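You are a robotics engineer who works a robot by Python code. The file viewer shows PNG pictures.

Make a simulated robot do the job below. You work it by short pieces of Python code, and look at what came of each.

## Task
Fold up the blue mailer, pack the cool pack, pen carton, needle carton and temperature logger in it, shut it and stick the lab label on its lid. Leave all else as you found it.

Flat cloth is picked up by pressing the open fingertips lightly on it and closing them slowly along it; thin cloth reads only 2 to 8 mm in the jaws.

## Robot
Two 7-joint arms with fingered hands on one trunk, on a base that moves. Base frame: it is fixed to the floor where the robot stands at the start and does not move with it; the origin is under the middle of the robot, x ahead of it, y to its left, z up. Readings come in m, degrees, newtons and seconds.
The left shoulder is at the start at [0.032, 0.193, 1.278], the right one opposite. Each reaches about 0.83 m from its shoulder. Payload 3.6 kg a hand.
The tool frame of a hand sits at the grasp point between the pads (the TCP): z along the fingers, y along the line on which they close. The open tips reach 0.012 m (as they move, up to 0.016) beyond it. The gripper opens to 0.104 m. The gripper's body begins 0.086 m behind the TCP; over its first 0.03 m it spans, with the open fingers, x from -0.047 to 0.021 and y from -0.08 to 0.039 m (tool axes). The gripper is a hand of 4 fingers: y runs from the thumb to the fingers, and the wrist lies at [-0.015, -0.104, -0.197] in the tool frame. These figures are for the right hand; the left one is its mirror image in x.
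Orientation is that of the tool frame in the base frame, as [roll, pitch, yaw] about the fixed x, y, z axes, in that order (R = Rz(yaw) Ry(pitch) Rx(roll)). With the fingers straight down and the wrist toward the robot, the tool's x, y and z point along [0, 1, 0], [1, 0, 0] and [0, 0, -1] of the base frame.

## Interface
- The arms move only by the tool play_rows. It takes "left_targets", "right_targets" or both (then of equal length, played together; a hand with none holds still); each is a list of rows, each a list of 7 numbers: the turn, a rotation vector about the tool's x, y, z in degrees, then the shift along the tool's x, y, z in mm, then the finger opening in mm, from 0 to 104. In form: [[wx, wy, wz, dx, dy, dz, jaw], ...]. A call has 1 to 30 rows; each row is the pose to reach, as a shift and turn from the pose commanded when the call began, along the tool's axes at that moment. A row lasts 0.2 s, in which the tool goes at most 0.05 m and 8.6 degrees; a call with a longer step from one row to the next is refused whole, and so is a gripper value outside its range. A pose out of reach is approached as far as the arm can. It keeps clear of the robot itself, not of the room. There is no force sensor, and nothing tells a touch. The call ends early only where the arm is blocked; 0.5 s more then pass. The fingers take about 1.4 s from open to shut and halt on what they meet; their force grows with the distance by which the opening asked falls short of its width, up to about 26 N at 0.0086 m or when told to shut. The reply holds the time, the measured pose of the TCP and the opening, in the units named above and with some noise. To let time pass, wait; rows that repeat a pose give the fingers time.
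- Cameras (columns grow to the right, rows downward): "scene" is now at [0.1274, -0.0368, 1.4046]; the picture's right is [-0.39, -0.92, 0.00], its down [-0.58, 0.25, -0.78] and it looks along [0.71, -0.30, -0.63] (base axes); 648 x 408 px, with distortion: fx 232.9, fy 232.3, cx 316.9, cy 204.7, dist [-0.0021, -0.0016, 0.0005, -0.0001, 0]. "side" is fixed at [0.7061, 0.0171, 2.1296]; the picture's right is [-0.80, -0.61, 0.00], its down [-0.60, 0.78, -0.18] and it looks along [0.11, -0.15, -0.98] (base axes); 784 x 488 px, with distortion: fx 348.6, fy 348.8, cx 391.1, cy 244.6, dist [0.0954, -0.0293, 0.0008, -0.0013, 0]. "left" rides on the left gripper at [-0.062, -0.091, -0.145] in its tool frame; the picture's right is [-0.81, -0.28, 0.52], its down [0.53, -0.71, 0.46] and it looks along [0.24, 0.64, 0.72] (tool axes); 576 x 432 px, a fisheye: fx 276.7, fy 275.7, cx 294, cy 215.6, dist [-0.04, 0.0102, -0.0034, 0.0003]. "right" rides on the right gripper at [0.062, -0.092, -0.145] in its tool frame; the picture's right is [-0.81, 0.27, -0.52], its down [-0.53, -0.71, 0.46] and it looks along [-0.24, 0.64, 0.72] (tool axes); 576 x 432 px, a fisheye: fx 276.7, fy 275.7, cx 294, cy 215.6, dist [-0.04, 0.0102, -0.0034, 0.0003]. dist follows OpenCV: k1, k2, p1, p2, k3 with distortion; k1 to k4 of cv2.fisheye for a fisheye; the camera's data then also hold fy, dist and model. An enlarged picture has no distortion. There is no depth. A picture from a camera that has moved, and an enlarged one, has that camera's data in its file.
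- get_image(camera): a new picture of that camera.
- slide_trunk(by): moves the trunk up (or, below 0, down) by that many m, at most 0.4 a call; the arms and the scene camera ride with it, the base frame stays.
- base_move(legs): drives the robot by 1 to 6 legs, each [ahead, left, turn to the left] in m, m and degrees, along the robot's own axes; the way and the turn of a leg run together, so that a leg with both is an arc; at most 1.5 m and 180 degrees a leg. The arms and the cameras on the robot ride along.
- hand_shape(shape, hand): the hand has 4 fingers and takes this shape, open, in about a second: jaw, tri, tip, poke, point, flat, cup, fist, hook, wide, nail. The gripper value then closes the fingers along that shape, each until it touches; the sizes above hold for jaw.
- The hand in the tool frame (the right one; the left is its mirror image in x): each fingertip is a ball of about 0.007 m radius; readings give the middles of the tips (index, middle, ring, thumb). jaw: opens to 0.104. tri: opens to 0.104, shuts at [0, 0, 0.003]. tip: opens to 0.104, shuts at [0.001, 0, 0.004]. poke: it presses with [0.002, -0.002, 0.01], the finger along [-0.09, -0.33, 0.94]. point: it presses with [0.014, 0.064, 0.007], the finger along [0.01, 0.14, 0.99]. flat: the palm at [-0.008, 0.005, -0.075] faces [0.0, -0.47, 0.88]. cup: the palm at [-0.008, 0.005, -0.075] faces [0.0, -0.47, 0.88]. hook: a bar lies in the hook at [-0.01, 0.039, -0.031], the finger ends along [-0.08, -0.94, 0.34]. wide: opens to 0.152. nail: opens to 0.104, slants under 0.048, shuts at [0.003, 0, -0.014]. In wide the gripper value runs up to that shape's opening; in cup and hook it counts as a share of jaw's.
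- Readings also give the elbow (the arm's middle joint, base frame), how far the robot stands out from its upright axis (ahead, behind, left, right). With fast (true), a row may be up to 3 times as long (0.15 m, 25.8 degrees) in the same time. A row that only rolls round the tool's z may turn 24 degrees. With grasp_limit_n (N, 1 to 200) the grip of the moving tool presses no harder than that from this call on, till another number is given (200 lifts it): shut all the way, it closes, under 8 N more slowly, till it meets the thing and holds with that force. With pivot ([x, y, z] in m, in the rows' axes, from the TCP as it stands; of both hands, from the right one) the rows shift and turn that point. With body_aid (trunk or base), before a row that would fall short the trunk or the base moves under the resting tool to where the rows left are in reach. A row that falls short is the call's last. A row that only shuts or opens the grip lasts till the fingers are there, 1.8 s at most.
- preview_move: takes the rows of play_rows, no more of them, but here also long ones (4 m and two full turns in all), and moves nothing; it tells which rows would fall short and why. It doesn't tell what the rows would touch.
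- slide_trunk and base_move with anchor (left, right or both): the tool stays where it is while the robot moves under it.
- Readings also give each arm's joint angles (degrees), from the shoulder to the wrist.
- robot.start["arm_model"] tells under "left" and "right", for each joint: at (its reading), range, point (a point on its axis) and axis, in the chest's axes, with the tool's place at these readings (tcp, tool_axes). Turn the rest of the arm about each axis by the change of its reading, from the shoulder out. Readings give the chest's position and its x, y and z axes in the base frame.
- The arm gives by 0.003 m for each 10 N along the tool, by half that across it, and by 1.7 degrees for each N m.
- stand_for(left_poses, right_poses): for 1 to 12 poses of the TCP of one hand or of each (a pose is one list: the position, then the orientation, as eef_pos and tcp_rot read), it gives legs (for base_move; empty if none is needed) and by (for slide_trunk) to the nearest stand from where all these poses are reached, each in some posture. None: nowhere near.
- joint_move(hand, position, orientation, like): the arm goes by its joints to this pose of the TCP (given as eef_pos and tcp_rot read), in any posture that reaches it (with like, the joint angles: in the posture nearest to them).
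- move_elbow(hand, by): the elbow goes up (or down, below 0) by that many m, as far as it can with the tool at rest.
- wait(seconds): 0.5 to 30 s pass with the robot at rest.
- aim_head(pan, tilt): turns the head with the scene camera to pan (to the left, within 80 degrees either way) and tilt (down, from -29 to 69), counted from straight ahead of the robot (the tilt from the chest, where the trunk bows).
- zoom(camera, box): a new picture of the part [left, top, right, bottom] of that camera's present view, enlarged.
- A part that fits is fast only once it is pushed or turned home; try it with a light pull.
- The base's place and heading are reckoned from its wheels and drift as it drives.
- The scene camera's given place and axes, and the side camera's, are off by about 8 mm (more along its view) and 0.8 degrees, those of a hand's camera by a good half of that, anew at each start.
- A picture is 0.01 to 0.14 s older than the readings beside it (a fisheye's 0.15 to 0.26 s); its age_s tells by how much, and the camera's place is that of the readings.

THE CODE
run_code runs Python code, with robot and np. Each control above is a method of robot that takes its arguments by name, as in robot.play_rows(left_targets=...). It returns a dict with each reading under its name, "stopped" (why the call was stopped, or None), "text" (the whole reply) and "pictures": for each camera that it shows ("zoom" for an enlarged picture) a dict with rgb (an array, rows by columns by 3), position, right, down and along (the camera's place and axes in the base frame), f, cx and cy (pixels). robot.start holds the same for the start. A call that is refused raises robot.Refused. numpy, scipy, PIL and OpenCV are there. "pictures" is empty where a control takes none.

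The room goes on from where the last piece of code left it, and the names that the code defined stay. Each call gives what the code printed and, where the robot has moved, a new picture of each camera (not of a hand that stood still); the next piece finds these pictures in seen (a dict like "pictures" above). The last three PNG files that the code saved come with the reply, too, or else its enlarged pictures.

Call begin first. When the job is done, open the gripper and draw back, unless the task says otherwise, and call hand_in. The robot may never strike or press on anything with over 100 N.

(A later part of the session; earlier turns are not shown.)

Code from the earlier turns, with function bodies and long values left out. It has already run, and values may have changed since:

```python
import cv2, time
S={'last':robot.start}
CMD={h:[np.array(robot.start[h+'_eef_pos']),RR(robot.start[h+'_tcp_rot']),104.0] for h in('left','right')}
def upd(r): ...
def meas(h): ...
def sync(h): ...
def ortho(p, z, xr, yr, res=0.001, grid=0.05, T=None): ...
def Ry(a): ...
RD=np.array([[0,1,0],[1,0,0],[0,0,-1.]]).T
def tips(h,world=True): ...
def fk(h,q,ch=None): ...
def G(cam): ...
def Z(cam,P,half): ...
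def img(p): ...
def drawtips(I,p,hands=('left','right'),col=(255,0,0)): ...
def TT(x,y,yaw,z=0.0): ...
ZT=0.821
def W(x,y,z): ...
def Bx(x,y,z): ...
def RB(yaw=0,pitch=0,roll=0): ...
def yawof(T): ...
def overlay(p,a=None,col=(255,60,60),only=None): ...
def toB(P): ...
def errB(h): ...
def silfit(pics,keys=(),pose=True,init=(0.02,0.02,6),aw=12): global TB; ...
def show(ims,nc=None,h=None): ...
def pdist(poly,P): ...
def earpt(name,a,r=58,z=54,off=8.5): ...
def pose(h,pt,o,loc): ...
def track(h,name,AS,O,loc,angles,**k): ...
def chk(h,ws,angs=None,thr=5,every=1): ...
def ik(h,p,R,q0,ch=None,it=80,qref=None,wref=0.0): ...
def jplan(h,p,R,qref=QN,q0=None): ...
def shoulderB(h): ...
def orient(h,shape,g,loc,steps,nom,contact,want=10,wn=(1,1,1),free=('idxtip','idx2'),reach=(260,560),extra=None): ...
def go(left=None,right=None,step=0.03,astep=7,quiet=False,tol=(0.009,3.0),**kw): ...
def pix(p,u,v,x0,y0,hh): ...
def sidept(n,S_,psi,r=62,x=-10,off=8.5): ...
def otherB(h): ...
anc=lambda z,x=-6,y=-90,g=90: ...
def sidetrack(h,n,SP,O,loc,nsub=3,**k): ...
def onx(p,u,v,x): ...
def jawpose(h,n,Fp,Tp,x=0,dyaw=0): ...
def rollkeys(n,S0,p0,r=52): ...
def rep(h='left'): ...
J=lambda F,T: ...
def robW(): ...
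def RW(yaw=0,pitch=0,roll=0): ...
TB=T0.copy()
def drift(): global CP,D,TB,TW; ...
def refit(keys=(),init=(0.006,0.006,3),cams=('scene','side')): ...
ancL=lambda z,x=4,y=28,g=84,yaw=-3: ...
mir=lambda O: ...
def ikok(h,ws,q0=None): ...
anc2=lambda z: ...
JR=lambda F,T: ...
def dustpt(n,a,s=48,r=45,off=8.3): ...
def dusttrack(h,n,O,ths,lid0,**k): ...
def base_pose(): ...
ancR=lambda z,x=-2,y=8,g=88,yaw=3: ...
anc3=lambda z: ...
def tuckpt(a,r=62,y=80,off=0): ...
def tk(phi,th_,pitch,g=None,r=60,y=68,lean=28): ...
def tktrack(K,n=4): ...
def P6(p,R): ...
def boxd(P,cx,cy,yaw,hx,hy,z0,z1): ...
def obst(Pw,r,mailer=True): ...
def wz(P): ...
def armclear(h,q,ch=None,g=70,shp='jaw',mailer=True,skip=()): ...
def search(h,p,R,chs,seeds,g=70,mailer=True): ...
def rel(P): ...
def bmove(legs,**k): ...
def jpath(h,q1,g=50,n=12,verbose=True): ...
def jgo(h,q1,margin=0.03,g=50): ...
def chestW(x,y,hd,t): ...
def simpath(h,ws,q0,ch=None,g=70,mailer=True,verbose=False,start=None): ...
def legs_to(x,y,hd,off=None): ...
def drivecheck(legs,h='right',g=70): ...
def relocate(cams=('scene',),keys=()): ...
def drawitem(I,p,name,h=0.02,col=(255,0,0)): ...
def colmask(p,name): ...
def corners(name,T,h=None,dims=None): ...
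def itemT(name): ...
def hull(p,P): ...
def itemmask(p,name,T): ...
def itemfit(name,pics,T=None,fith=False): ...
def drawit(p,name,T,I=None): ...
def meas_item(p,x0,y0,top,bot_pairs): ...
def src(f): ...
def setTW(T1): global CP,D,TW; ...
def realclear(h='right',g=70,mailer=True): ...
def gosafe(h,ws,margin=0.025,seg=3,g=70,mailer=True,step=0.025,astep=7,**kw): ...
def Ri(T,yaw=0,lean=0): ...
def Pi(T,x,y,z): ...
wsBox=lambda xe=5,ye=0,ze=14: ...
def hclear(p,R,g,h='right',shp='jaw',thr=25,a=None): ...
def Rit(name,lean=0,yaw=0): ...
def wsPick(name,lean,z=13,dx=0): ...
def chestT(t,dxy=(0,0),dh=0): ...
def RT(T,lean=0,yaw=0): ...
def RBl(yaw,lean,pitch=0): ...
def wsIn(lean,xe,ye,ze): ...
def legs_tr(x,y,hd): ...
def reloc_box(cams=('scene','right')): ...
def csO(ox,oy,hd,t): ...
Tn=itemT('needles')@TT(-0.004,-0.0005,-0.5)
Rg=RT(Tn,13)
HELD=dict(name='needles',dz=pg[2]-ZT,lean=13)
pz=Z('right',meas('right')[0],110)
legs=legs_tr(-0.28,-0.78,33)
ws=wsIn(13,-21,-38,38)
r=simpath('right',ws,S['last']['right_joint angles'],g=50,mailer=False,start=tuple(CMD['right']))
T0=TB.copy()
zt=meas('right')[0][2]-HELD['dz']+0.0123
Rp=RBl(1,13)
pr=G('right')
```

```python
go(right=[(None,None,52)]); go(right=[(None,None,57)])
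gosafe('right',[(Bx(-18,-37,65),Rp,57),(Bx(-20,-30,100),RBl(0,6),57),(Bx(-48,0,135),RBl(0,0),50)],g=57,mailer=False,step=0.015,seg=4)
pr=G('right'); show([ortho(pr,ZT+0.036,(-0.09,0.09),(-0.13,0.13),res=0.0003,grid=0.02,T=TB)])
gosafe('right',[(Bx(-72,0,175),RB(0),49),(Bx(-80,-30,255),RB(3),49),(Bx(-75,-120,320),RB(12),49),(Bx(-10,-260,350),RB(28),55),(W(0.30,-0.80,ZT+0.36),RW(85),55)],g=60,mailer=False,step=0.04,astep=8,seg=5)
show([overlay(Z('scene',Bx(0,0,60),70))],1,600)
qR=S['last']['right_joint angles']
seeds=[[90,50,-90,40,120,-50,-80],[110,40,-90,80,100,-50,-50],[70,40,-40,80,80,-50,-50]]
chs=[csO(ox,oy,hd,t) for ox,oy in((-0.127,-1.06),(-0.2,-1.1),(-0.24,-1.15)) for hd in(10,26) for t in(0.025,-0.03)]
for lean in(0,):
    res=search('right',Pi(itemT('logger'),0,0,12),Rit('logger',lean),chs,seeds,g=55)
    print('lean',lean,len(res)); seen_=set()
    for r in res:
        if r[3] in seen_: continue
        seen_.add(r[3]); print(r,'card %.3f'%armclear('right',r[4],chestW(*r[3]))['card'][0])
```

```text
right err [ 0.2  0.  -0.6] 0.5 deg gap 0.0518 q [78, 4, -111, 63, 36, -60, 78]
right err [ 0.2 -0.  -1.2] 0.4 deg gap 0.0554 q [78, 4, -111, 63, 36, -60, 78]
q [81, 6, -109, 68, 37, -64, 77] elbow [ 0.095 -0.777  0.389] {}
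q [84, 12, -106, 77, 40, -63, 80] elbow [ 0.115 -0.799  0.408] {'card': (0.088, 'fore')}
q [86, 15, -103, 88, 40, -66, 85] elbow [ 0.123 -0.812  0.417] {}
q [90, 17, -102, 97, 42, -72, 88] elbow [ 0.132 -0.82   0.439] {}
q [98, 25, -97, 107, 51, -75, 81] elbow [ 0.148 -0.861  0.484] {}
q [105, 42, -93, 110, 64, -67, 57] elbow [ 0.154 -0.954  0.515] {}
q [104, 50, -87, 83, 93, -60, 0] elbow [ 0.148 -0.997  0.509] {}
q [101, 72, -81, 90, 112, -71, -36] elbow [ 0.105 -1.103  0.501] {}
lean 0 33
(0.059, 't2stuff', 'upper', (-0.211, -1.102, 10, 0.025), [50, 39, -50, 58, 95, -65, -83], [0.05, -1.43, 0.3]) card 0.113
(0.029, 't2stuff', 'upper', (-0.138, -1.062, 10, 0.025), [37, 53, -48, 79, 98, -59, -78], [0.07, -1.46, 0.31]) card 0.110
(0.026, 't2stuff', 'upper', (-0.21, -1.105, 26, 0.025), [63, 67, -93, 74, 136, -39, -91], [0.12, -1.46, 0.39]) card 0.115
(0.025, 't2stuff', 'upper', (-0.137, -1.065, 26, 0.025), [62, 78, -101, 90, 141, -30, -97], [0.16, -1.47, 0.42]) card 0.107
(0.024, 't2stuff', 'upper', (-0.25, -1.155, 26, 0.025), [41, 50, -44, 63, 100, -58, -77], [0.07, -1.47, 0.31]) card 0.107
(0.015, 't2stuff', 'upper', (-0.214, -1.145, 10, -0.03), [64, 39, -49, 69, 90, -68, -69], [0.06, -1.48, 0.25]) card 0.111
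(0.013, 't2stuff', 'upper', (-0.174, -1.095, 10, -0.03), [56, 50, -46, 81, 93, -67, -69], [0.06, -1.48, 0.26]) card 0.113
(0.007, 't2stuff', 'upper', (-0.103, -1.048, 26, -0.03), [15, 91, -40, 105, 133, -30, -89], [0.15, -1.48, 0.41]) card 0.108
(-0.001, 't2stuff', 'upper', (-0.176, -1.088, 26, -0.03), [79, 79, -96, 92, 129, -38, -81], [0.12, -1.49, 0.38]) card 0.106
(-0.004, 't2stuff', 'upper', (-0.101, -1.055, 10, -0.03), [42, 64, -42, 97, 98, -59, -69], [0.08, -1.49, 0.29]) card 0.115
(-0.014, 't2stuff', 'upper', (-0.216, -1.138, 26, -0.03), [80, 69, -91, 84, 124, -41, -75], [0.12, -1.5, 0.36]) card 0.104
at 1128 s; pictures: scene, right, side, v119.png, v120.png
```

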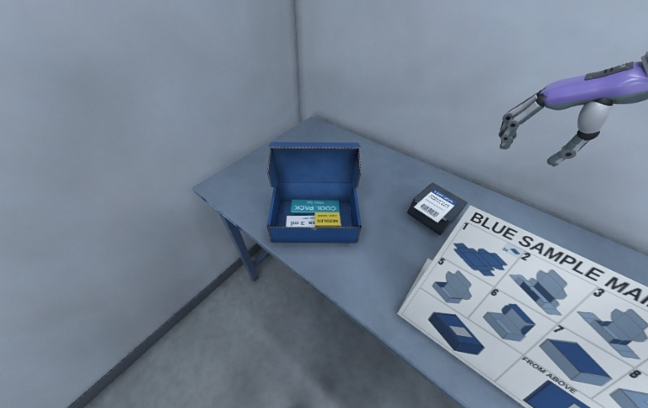

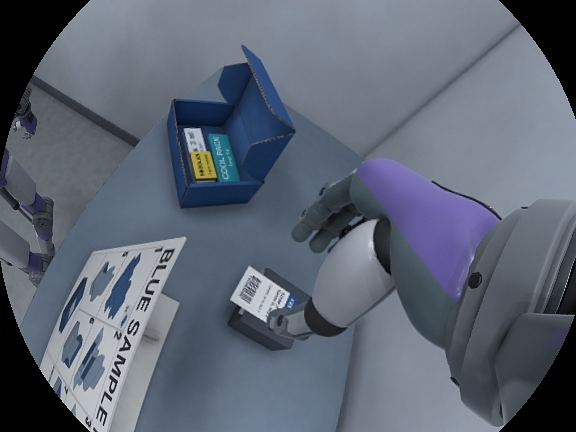

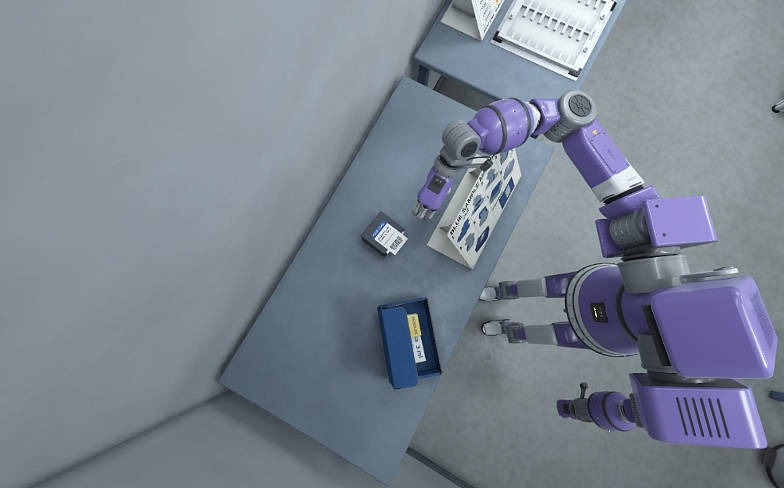

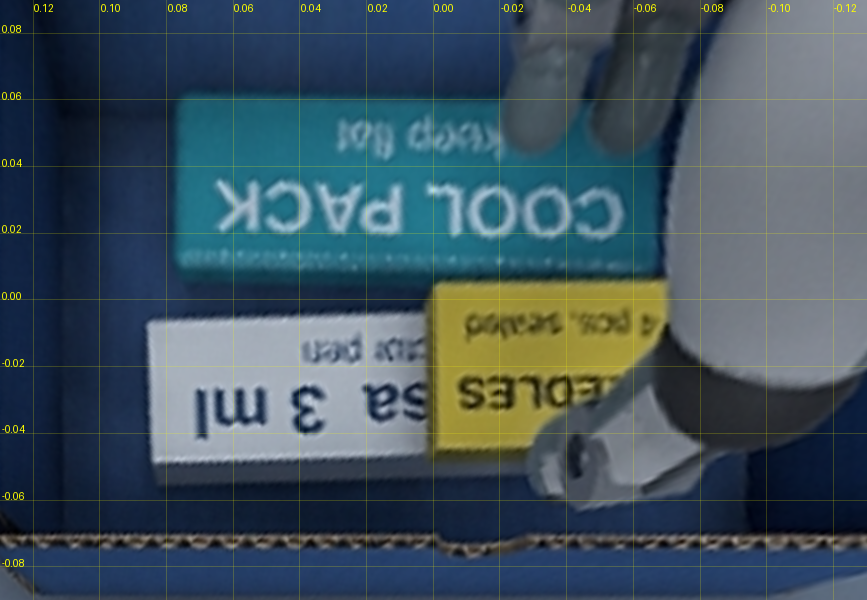

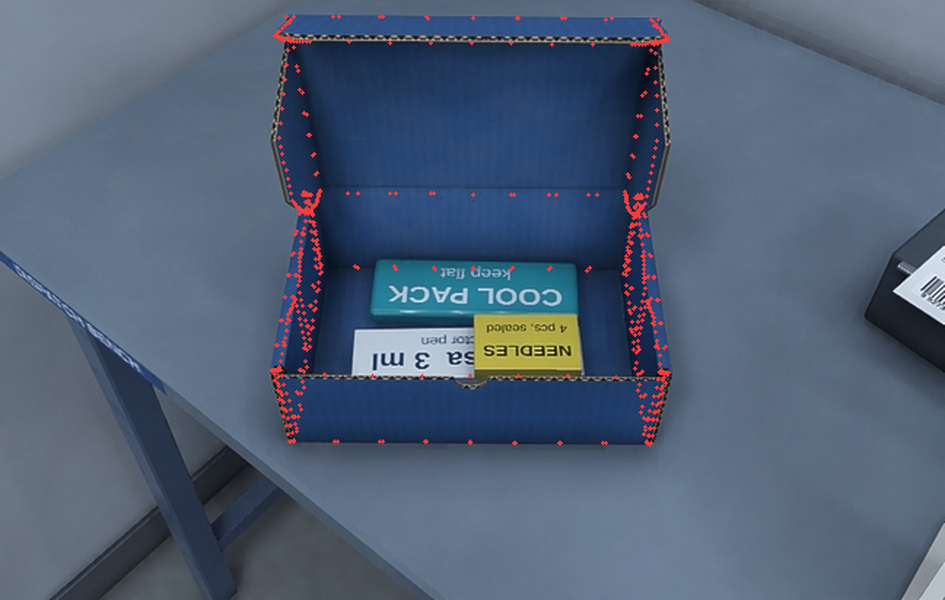

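```python
_obst0=obst
def obst(Pw,r,mailer=True):
    D_=_obst0(Pw,r,mailer); D_['t2stuff']=boxd(Pw,0.33,-2.05,0,0.33,0.44,0,0.40)-r; return D_
T=itemT('logger'); R=Rit('logger',0)
wsL=[(W(0.35,-1.20,ZT+0.33),R,55),(W(0.33,-1.25,ZT+0.20),R,55),(Pi(T,0,-5,100),R,55),(Pi(T,0,0,45),R,55),(Pi(T,0,0,12),R,55)]
for o in((-0.19,-1.04,20),(-0.2,-1.08,18),(-0.16,-1.04,20),(-0.2,-1.08,26)):
    cs=csO(*o,0.025); ch=chestW(*cs); p1,R1,_,_=fk('right',qR,ch)
    r=simpath('right',wsL,qR,ch=ch,g=55,start=(p1,R1,55)); print(cs,wz(p1[None]).round(2),None if r is None else (r[0],r[1],r[2][-1],'card %.3f'%armclear('right',r[2][-1],ch)['card'][0]))
```

```text
(-0.2, -1.044, 20, 0.025) [[ 0.36 -1.19  0.35]] ((0.06, 'table', 'ring0', 4), 28, [61, 64, -90, 67, 136, -47, -97], 'card 0.111')
(-0.211, -1.083, 18, 0.025) [[ 0.34 -1.25  0.35]] ((0.06, 'table', 'ring0', 4), 36, [62, 57, -86, 65, 128, -48, -90], 'card 0.112')
(-0.17, -1.044, 20, 0.025) [[ 0.39 -1.19  0.35]] ((0.06, 'table', 'ring0', 4), 28, [62, 69, -94, 77, 136, -41, -96], 'card 0.110')
(-0.21, -1.085, 26, 0.025) [[ 0.36 -1.17  0.35]] ((0.06, 'table', 'ring0', 4), 26, [61, 68, -93, 73, 138, -40, -95], 'card 0.108')
at 1128 s; pictures: none, as the robot has not moved
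```

```python
legs=legs_to(-0.2,-1.06,20); print(legs); assert drivecheck(legs,g=55)>0.04
bmove(legs); upd(robot.aim_head(pan=-35,tilt=52))
r=simpath('right',wsL,S['last']['right_joint angles'],g=55,start=tuple(CMD['right'])); print(r); assert r[0][0]>0.04
gosafe('right',wsL[:3],g=55,margin=0.035,seg=4)
pz=Z('right',Pi(T,0,0,10),90)
show([ortho(pz,ZT+0.010,(-0.04,0.04),(-0.055,0.055),res=0.00016,grid=0.01,T=T),drawit(pz,'logger',T)],2,500)
pzL0=pz
```

```text
[[0, 0, np.float64(-13.153927269914021)], [np.float64(-0.021765224903577685), np.float64(-0.29271290435971736), 0]]
drive worst (0.096, 'card', 'thbtip', [0, 0, np.float64(-13.153927269914021)], np.float64(1.0))
stopped None (array([-0.202, -1.06 ,  1.311]), np.float64(19.4))
((0.06, 'table', 'ring0', 4), 31, [[97, 67, -81, 83, 119, -76, -56], [82, 73, -86, 84, 122, -63, -72], [71, 70, -89, 80, 126, -51, -82], [64, 66, -89, 74, 130, -47, -90], [61, 62, -89, 67, 133, -46, -95]])
q [96, 66, -80, 82, 118, -76, -56] elbow [ 0.115 -1.444  0.487] {}
q [82, 73, -85, 84, 122, -63, -71] elbow [ 0.086 -1.47   0.455] {}
q [71, 70, -89, 80, 126, -51, -82] elbow [ 0.088 -1.463  0.426] {'t2stuff': (0.089, 'upper')}
at 1139 s; pictures: scene, right, left, side, v121.png
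```

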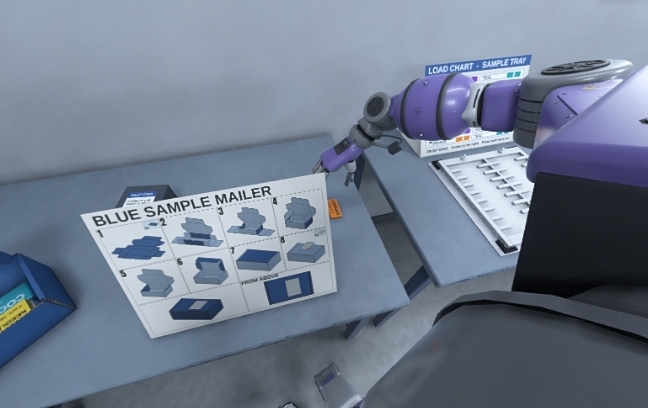

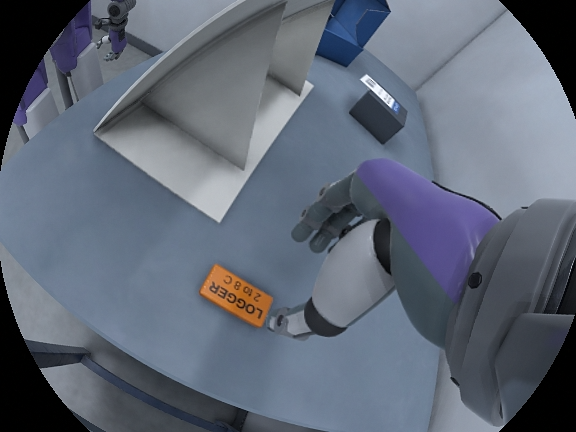

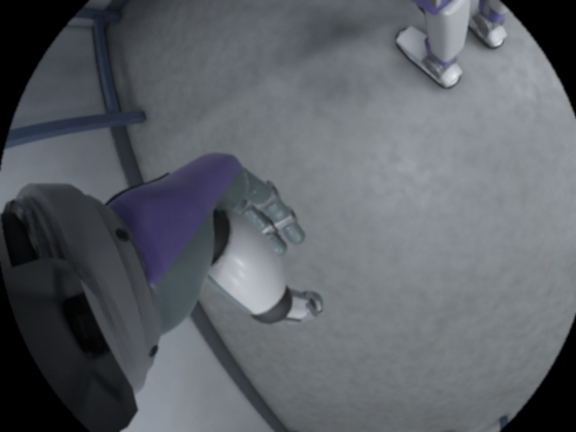

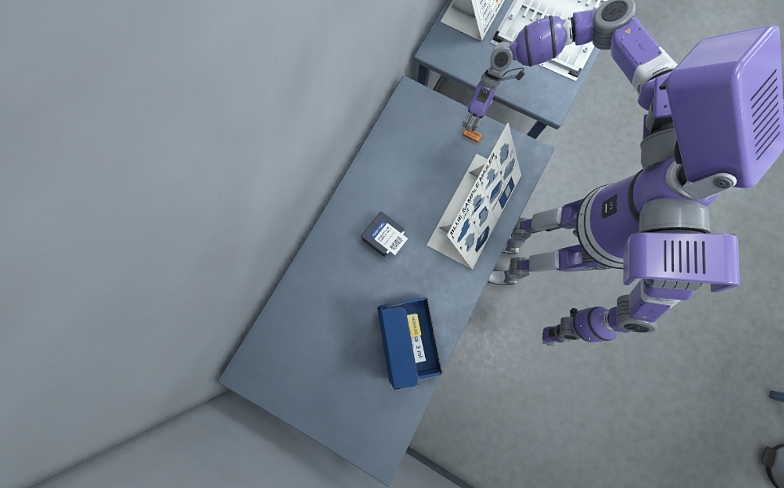

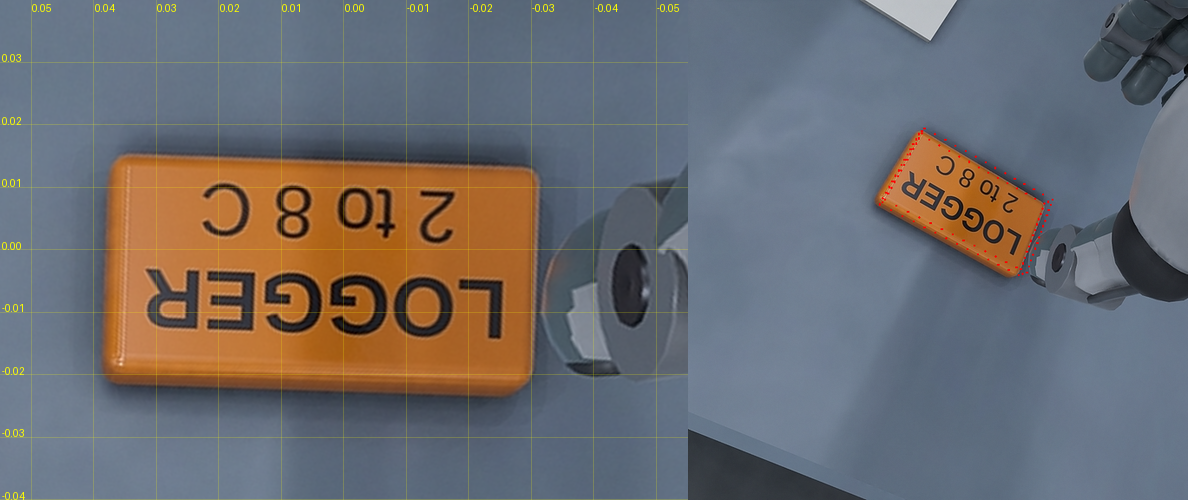

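```python
Tn=itemT('logger')@TT(-0.0025,0.003,-1.6); Rg=RT(Tn,0)
gosafe('right',[(Pi(Tn,0,3,45),Rg,54),(Pi(Tn,0,3,15),Rg,54)],g=55,margin=0.035,step=0.012,seg=4)
print(errB('right'),(tips('right')-[0,0,ZT])[:,2].round(4))
zc=15-((tips('right')[:,2].min()-ZT)*1000-7.0)
go(right=[(Pi(Tn,0,3,zc),Rg,54)],step=0.004); print(zc,(tips('right')-[0,0,ZT])[:,2].round(4))
go(right=[(Pi(Tn,0,3,zc-1),Rg,54)],step=0.004); print((tips('right')-[0,0,ZT])[:,2].round(4))
pz=Z('right',meas('right')[0],90); show([drawtips(drawit(pz,'logger',Tn),pz,('right',))],1,700)
```

```text
q [63, 67, -88, 76, 129, -45, -88] elbow [ 0.088 -1.455  0.402] {}
q [59, 63, -87, 71, 131, -44, -92] elbow [ 0.092 -1.443  0.384] {'table': (0.063, 'ring0')}
[0.4 1.2 0.8] [0.0127 0.012  0.0156 0.0135]
right err [0.2 1.  1.4] 0.1 deg gap 0.0548 q [58, 63, -86, 70, 132, -44, -93]
10.02232109750021 [0.0084 0.0076 0.0112 0.0091]
right err [0.3 1.  2.2] 0.2 deg gap 0.0548 q [58, 63, -86, 70, 132, -44, -93]
[0.0081 0.0074 0.011  0.0089]
at 1143 s; pictures: scene, right, side, v122.png
```

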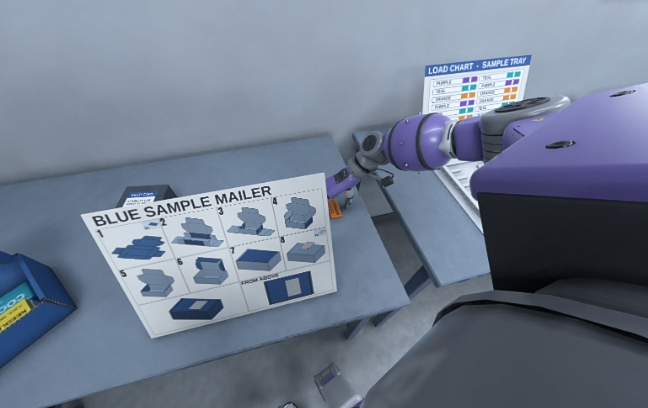

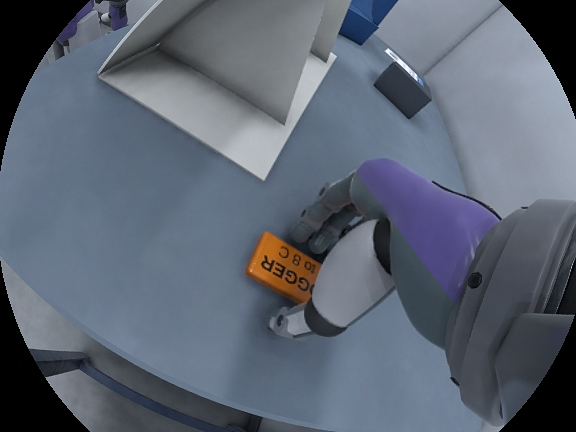

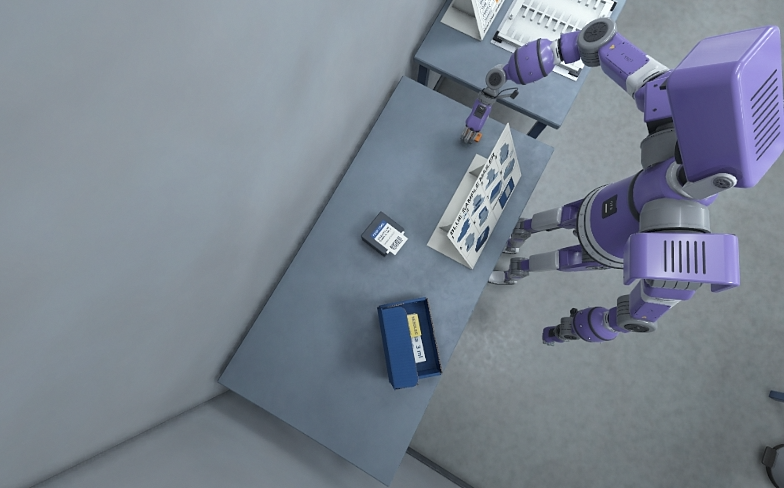

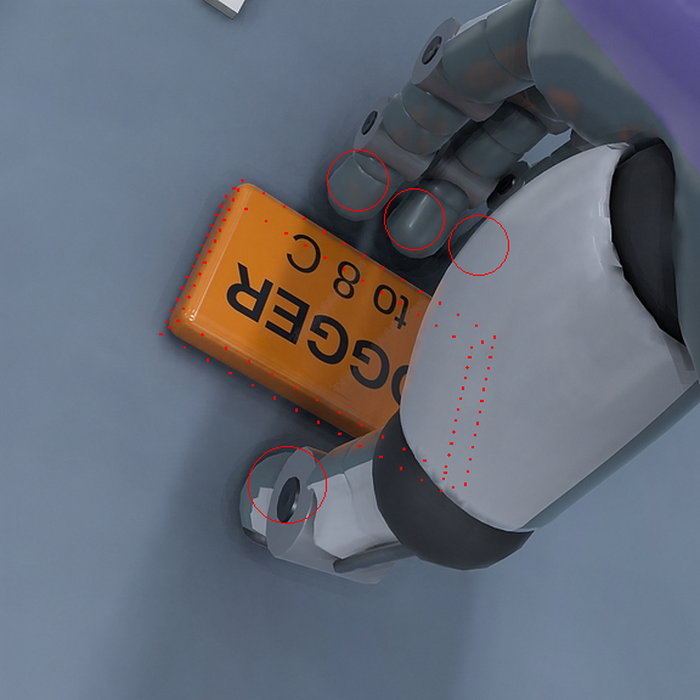

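```python
Rg=Tn[:3,:3]@Ry(-1.6)@RD@Ry(-1.5)
go(right=[(Pi(Tn,0,3,9.3),Rg,44)],step=0.004); print((tips('right')-[0,0,ZT])[:,2].round(4))
go(right=[(None,None,0)],grasp_limit_n=8)
pg,Rgm=meas('right'); print(S['last']['right_finger_gap'],(tips('right')-[0,0,ZT])[:,2].round(4),'TCP z',pg[2]-ZT)
HELD=dict(name='logger',dz=pg[2]-ZT,lean=1.5)
assert S['last']['right_finger_gap']>0.027
go(right=[(Pi(Tn,0,3,32),Rg,None)],step=0.005)
upd(robot.wait(seconds=1.0)); print(S['last']['right_finger_gap'])
pz=Z('right',meas('right')[0],90); show([drawtips(img(pz),pz,('right',))],1,700)
```

```text
right err [0.9 0.6 2.2] 0.5 deg gap 0.0488 q [57, 64, -85, 70, 133, -43, -95]
[0.0082 0.0076 0.0119 0.0079]
right err [1.3 0.7 2. ] 0.2 deg gap 0.0332 q [57, 64, -85, 70, 133, -43, -96]
0.0332 [0.0077 0.0079 0.0131 0.0078] TCP z 0.011300000000000088
right err [0.4 0.2 0.9] 0.1 deg gap 0.0326 q [58, 66, -85, 74, 131, -44, -92]
0.032
at 1147 s; pictures: scene, right, side, v123.png
```

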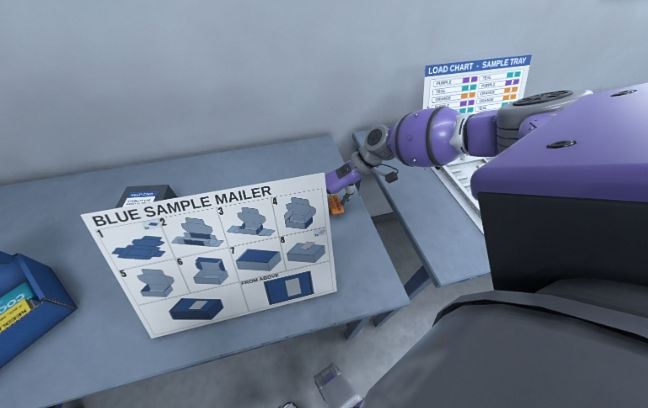

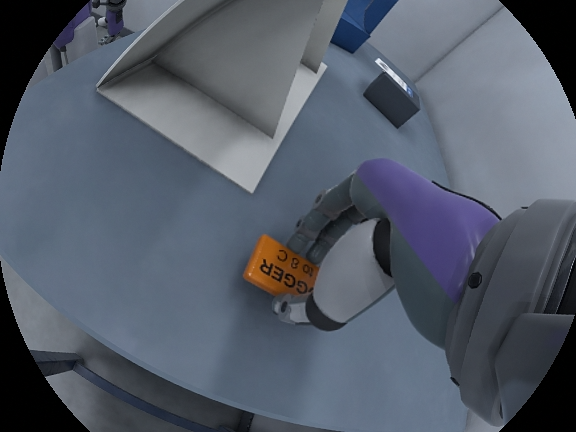

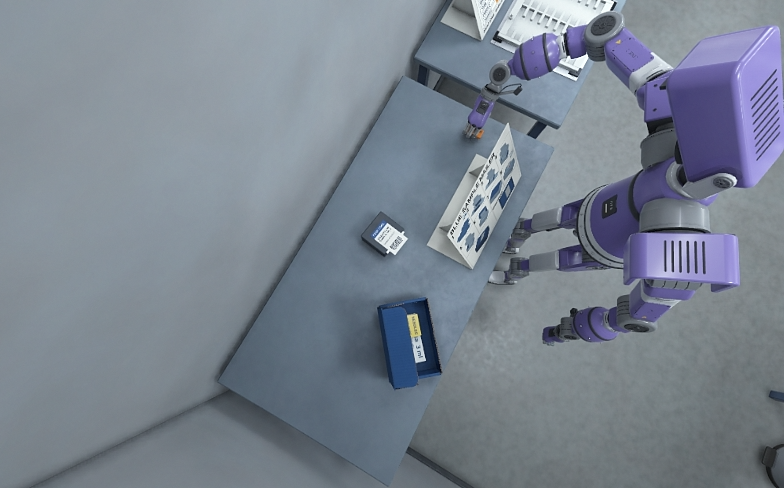

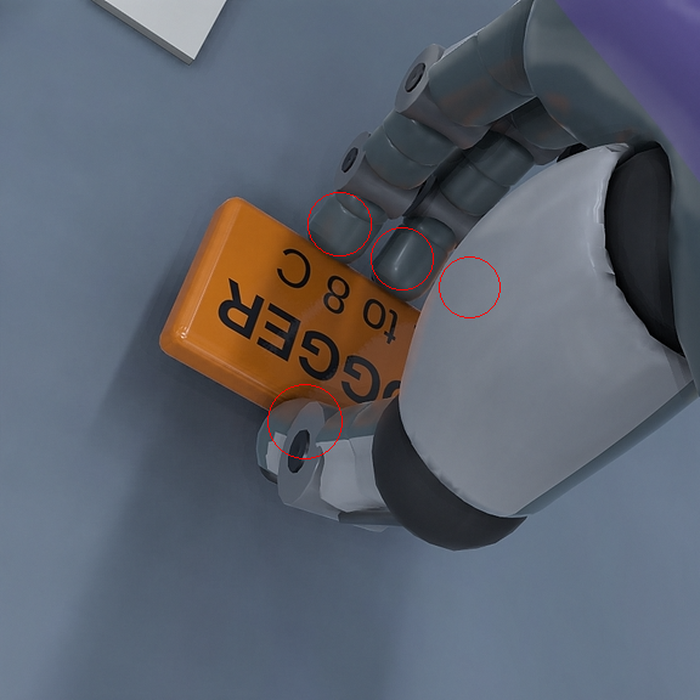

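```python
pa=pz
for i in range(3):
    r=upd(robot.wait(seconds=2.0)); print(r['right_finger_gap'],r['right_fingertips'])
pb=Z('right',meas('right')[0],90)
show([img(pa),img(pb)],2,600)
```

```text
0.0328 [[0.0064, 0.0213, 0.0036], [-0.0111, 0.0231, 0.0045], [-0.0269, 0.0214, 0.0011], [0.0, -0.0233, 0.0029]]
0.0329 [[0.0058, 0.0218, 0.0041], [-0.0111, 0.0231, 0.0045], [-0.0269, 0.0214, 0.0011], [0.0007, -0.0243, 0.003]]
0.0324 [[0.0058, 0.0218, 0.0041], [-0.0111, 0.0231, 0.0045], [-0.0274, 0.0219, 0.0002], [-0.0003, -0.0243, 0.0028]]
at 1153 s; pictures: scene, side, v124.png
```

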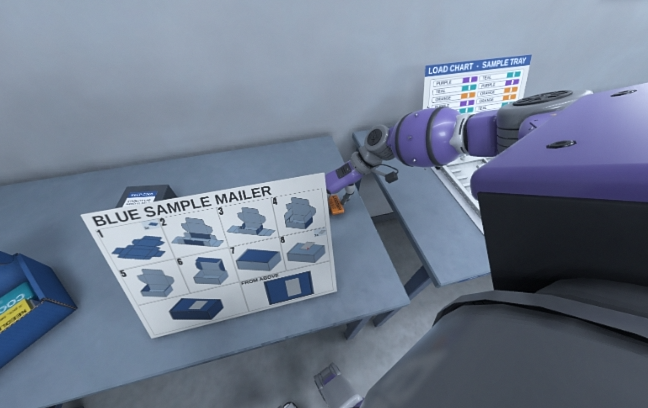

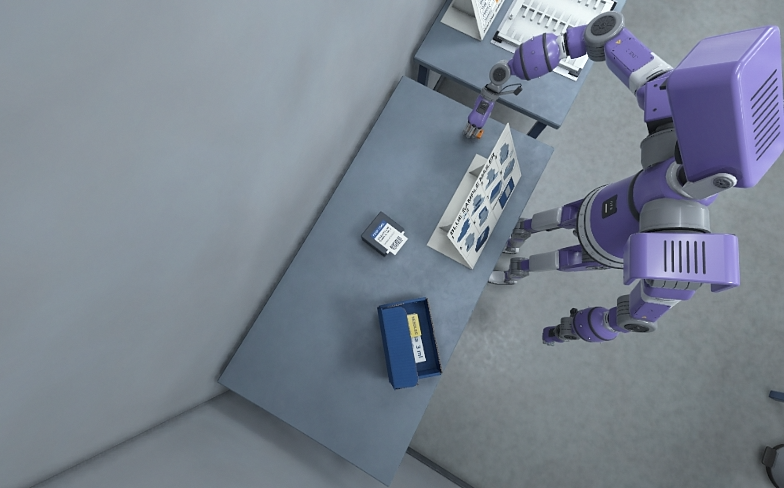

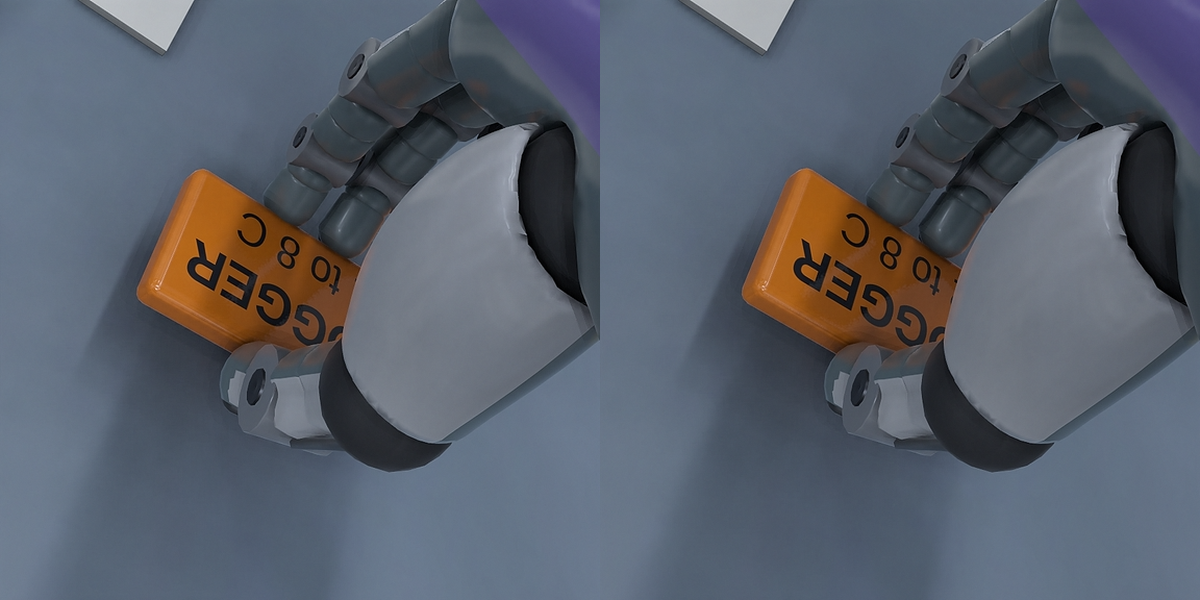

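```python
def logm():
    p=Z('right',meas('right')[0],90); a=p['rgb'].astype(int); m=((a[...,0]-a[...,2])>60)&(a[...,0]>90)
    m=cv2.morphologyEx(m.astype(np.uint8),cv2.MORPH_CLOSE,np.ones((25,25),np.uint8)); ys,xs=np.nonzero(m); s=600/m.shape[0]
    return p,np.round([np.percentile(xs,0.1)*s,np.percentile(ys,0.1)*s,xs.mean()*s,ys.mean()*s,m.sum()*s*s],1)
for i in range(4):
    p,v=logm(); print(S['last']['time_s'],v,S['last']['right_finger_gap'])
    if i<3: upd(robot.wait(seconds=4.0))
show([img(pa),img(p)],2,600)
```

```text
1153.3 [  144.8   170.8   243.9   270.9 23793.4] 0.0324
1157.3 [  144.8   169.8   243.1   269.8 23559. ] 0.0328
1161.3 [  142.6   167.7   242.3   268.  23779.3] 0.0326
1165.3 [  141.9   168.8   242.6   270.1 24085.3] 0.0318
at 1165 s; pictures: scene, side, v125.png
```

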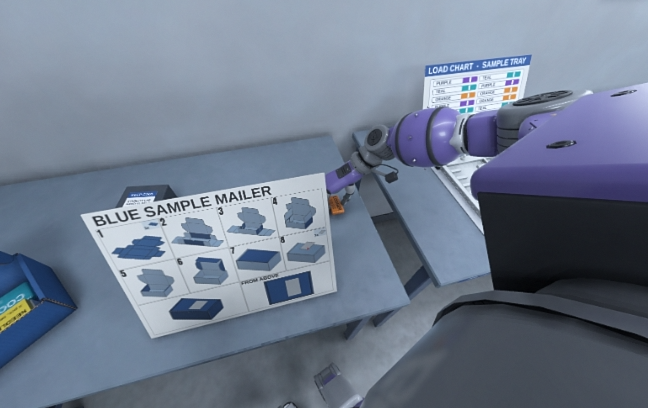

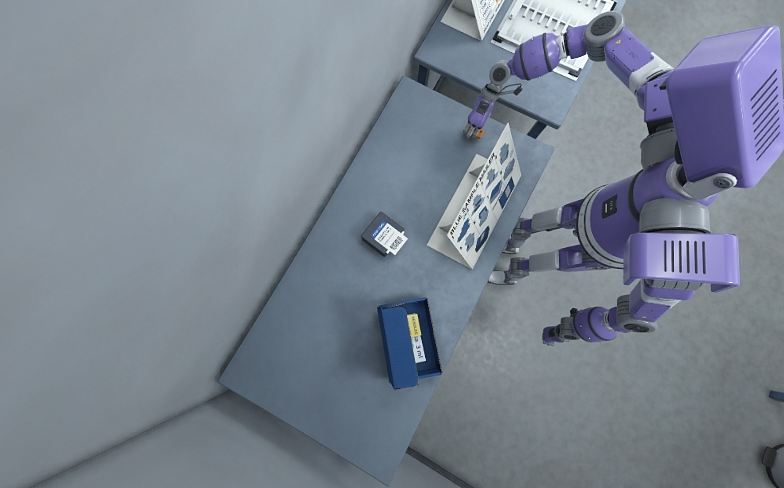

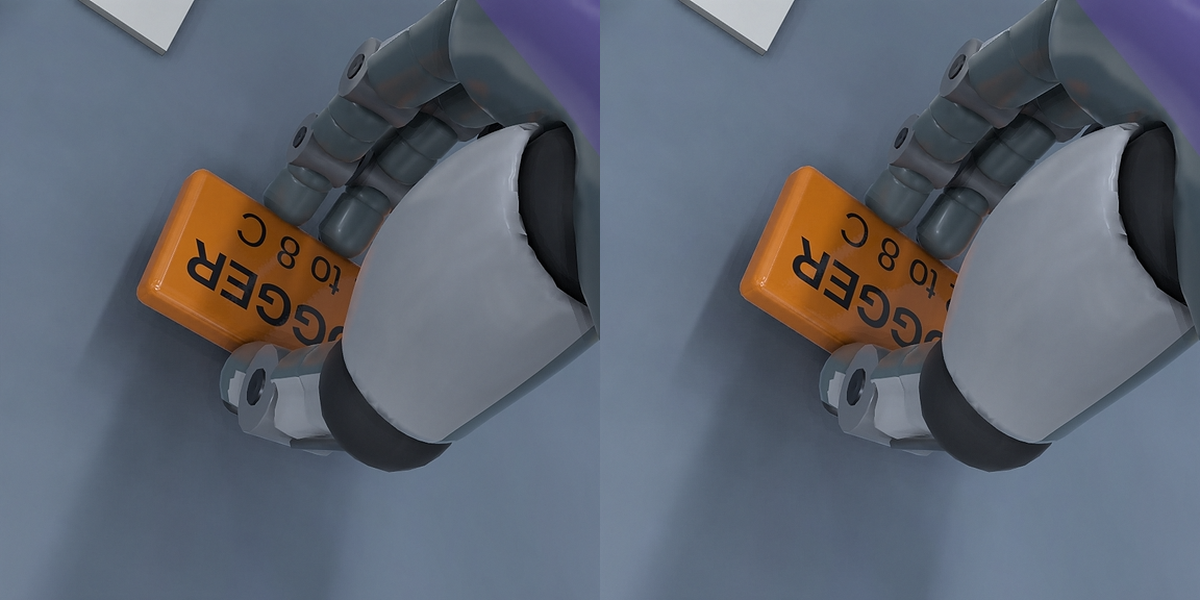

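```python
gosafe('right',[(Pi(Tn,0,-25,100),Rg,None),(W(0.37,-1.24,ZT+0.21),Rg,None),(W(0.42,-1.13,ZT+0.35),Rg,None)],g=35,step=0.02,seg=5,margin=0.035)
print(logm()[1],S['last']['right_finger_gap'])
legs=legs_tr(-0.28,-0.78,33); print(legs); assert drivecheck(legs,g=35)>0.05
bmove(legs); upd(robot.aim_head(pan=5,tilt=48)); print(logm()[1],S['last']['right_finger_gap'])
reloc_box()
def RBg(yaw): return RB(yaw,1.6)@Ry(-1.5)
ws=[(w[0],RBg(y_)) for w,y_ in zip(wsIn(0,-20,42,36),(28,12,3,0,0,0,0,0))]
r=simpath('right',ws,S['last']['right_joint angles'],g=35,mailer=False,start=tuple(CMD['right'])); print(r); assert r[0][0]>0.04
for w in ws[2:]: print(toB(w[0])[0].round(),hclear(w[0],w[1],44))
gosafe('right',[(w[0],w[1],None) for w in ws[:5]],g=35,mailer=False,astep=6,seg=6)
print(logm()[1],S['last']['right_finger_gap'])
T0=TB.copy(); pr=G('right'); silfit([pr,G('scene')],init=(0.004,0.004,1.5)); print('B shift',(np.linalg.inv(T0)@TB)[:2,3].round(4),yawof(TB)-yawof(T0))
zt=meas('right')[0][2]-HELD['dz']+0.010; print(toB(meas('right')[0]))
show([overlay(pr),ortho(pr,ZT+0.0245,(-0.09,0.09),(-0.13,0.13),res=0.0004,grid=0.02,T=TB),ortho(pr,zt,(-0.09,0.09),(-0.13,0.13),res=0.0004,grid=0.02,T=TB)],3,450)
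```

```text
q [69, 69, -86, 76, 128, -51, -84] elbow [ 0.089 -1.46   0.42 ] {}
q [83, 67, -83, 74, 123, -64, -73] elbow [ 0.108 -1.449  0.45 ] {}
q [101, 48, -83, 60, 119, -76, -58] elbow [ 0.168 -1.361  0.502] {}
[  147.9   158.3   247.2   260.9 23994.1] 0.0319
[[np.float64(0.018683196174280495), np.float64(0.29307792868300037), 0], [0, 0, np.float64(13.58126771406501)]]
drive worst (0.139, 'card', 'idxtip', [np.float64(0.018683196174280495), np.float64(0.29307792868300037), 0], np.float64(1.0))
stopped None (array([-0.282, -0.784,  1.311]), np.float64(33.3))
[    0.      0.    217.9   224.9 27242.8] 0.0312
silfit W [ 0.1725 -0.4363] yaw 37.4 {}
shift [ 0.0019 -0.0003  0.    ] yaw -0.41
((0.085, 'table', 'ring0', 7), 21, [[108, 51, -95, 85, 93, -55, 1], [111, 42, -101, 111, 64, -64, 61], [103, 24, -104, 106, 52, -72, 85], [94, 15, -108, 96, 43, -70, 92], [89, 5, -109, 79, 42, -64, 89], [85, 1, -110, 68, 42, -58, 86], [81, 0, -111, 63, 39, -55, 86], [78, -2, -112, 57, 38, -52, 87]])
[-80. -30. 250.] 
[-72.   0. 170.] 
[-42.  42. 125.] 
[-18.  42.  95.] 
[-20.  42.  61.]  F:thb2 16
[-20.  42.  36.]  base:thbtip 22 F:thb1 13
q [107, 51, -94, 85, 93, -55, 2] elbow [ 0.144 -1.005  0.519] {}
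q [109, 42, -98, 111, 63, -65, 60] elbow [ 0.15  -0.955  0.531] {}
q [102, 24, -102, 106, 51, -73, 84] elbow [ 0.144 -0.856  0.5  ] {}
q [93, 16, -106, 96, 42, -71, 91] elbow [ 0.127 -0.815  0.451] {}
q [87, 5, -107, 79, 41, -65, 88] elbow [ 0.096 -0.767  0.42 ] {}
[  149.    163.5   268.1   302.  28265. ] 0.0312
silfit W [ 0.1696 -0.437 ] yaw 38.0 {}
B shift [-0.0028  0.0012] 0.6296507799199702
[[-39.834   41.5554 125.5   ]]
at 1186 s; pictures: scene, right, left, side, v126.png
```

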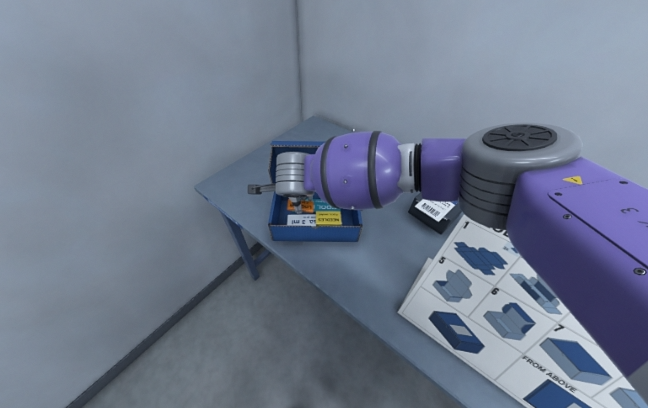

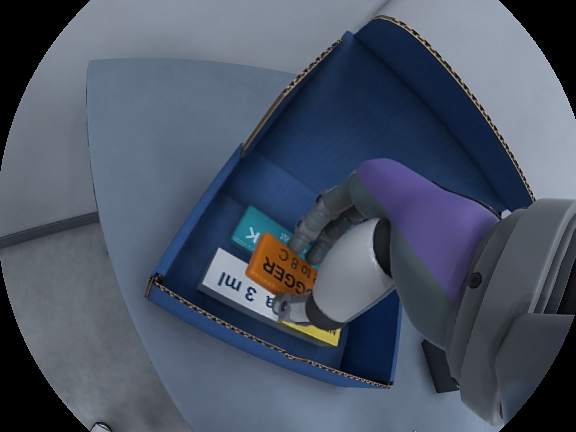

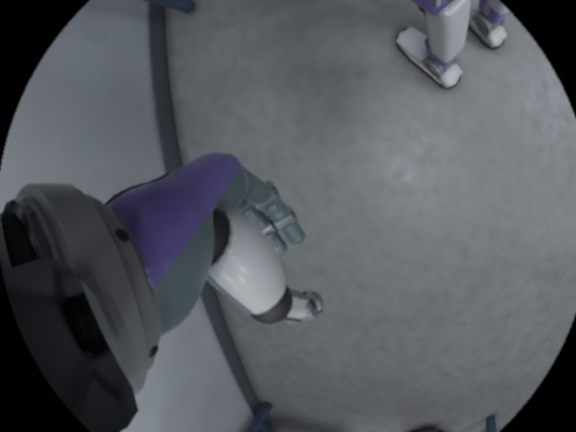

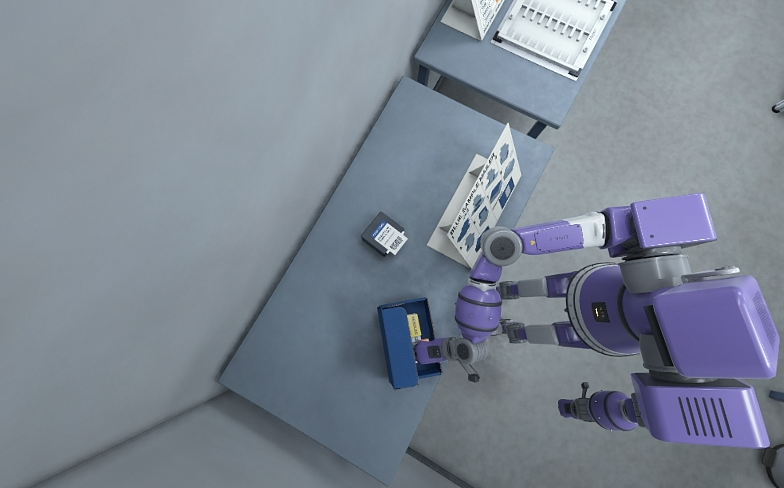

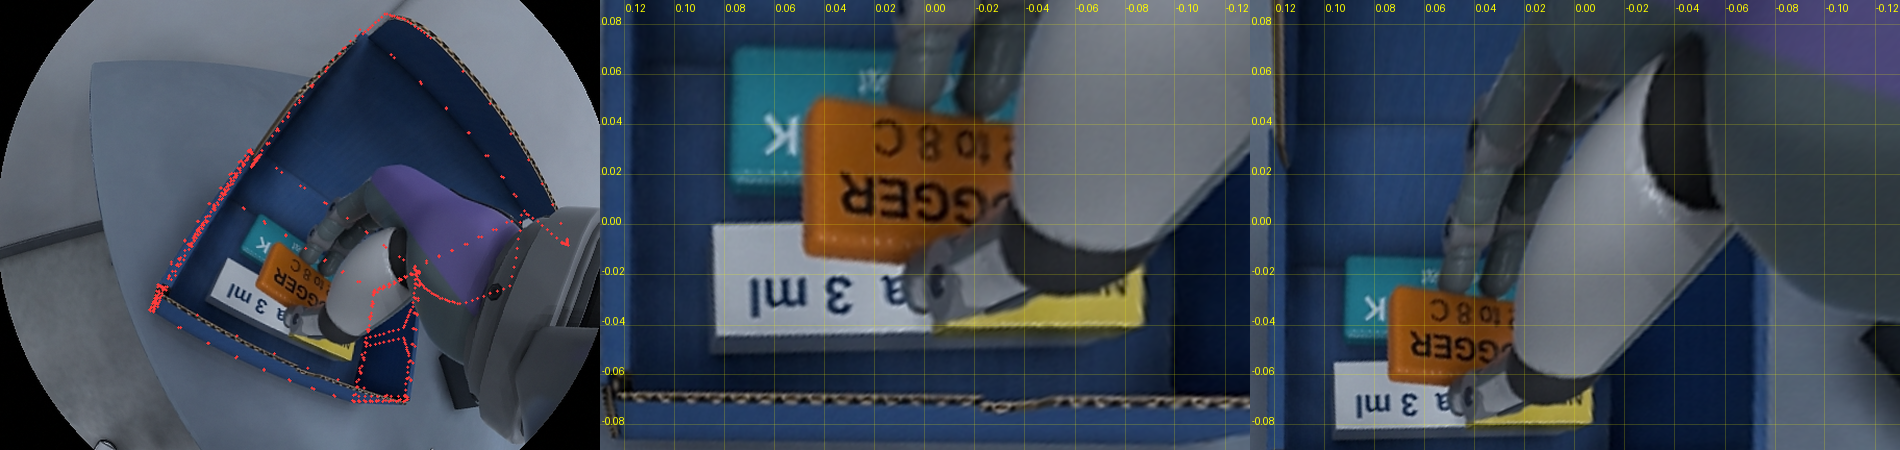

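```python
Rp=RBg(6.5)
gosafe('right',[(Bx(-20,46,100),Rp,None),(Bx(-18,46,46),Rp,None)],g=35,mailer=False,step=0.015,seg=4)
for z in(40,37.5,36):
    go(right=[(Bx(-18,46,z),Rp,None)],step=0.005); print(toB(tips('right')).round(1).tolist())
show([img(Z('right',meas('right')[0],120))],1,600)
```

```text
q [85, 4, -108, 71, 41, -55, 80] elbow [ 0.09  -0.762  0.406] {}
q [79, 0, -110, 61, 38, -49, 80] elbow [ 0.069 -0.752  0.373] {}
right err [1.2 1.5 6.9] 0.7 deg gap 0.0031 q [78, 0, -110, 60, 37, -49, 80]
[[-7.1, 54.5, 42.6], [-8.0, 37.9, 43.6], [-7.4, 20.9, 47.9], [-30.9, 45.7, 42.0]]
right err [-0.3  2.4  7.3] 0.4 deg gap 0.0029 q [78, 0, -110, 60, 37, -49, 80]
[[-16.7, 54.6, 42.7], [-11.8, 38.4, 42.8], [-12.4, 20.3, 45.9], [-27.9, 45.7, 42.0]]
right OFF mm [0.  2.3 8.8] deg 0.4 [78.1, -0.2, -110.1, 60.0, 37.0, -48.7, 80.0]
stopped: None []
Traceback (most recent call last):
  File "code223", line 4, in <module>
    go(right=[(Bx(-18,46,z),Rp,None)],step=0.005); print(toB(tips('right')).round(1).tolist())
    ~~^^^^^^^^^^^^^^^^^^^^^^^^^^^^^^^^^^^^^^^^^^^
  File "code83", line 23, in go
    raise RuntimeError('move fell short' if short else 'pose off')
RuntimeError: pose off
at 1190 s; pictures: scene, right, side
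```

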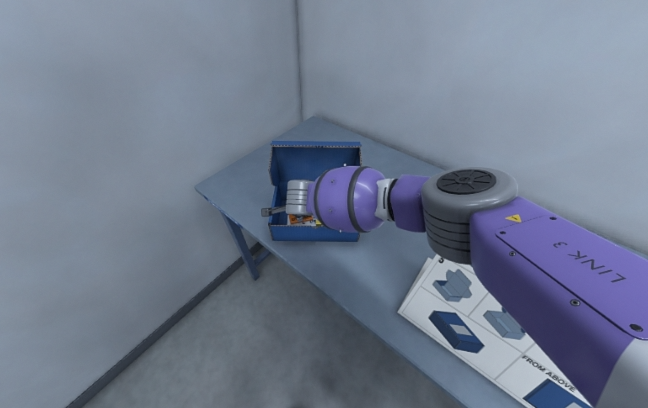

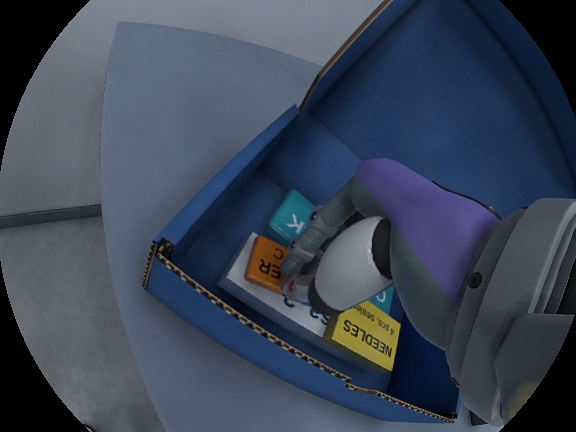

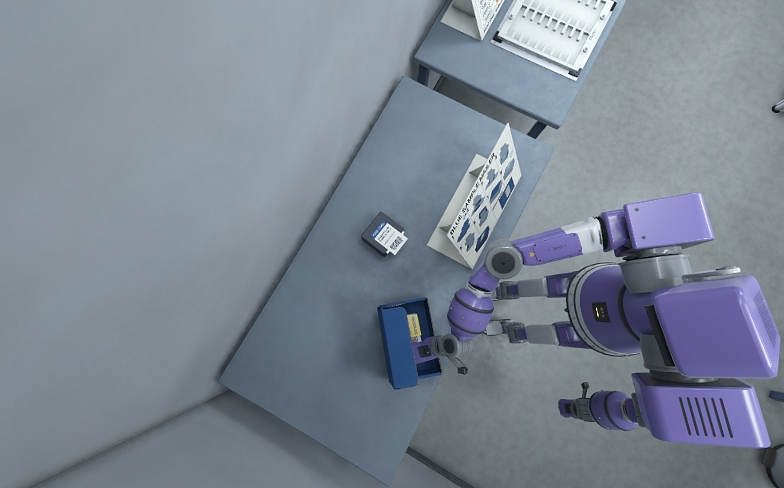

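```python
go(right=[(Bx(-18,46,52),Rp,None)],step=0.008,tol=(0.012,4))
gosafe('right',[(Bx(-18,46,75),Rp,20),(Bx(-20,30,105),RB(0),40),(Bx(-48,-10,140),RB(0),50)],g=50,mailer=False,step=0.015,seg=4)
pr=G('right'); pz=Z('right',Bx(-10,20,30),110)
show([ortho(pz,ZT+0.034,(-0.09,0.09),(-0.13,0.13),res=0.0003,grid=0.02,T=TB),img(pz)],2,600)
```

```text
right err [-0.9  0.2  1.2] 0.4 deg gap 0.0 q [79, 1, -110, 63, 37, -50, 80]
q [82, 2, -110, 67, 39, -53, 80] elbow [ 0.081 -0.758  0.392] {}
q [85, 6, -106, 73, 42, -59, 83] elbow [ 0.095 -0.771  0.407] {}
q [90, 16, -106, 89, 42, -64, 87] elbow [ 0.125 -0.818  0.433] {}
at 1195 s; pictures: scene, right, side, v127.png
```

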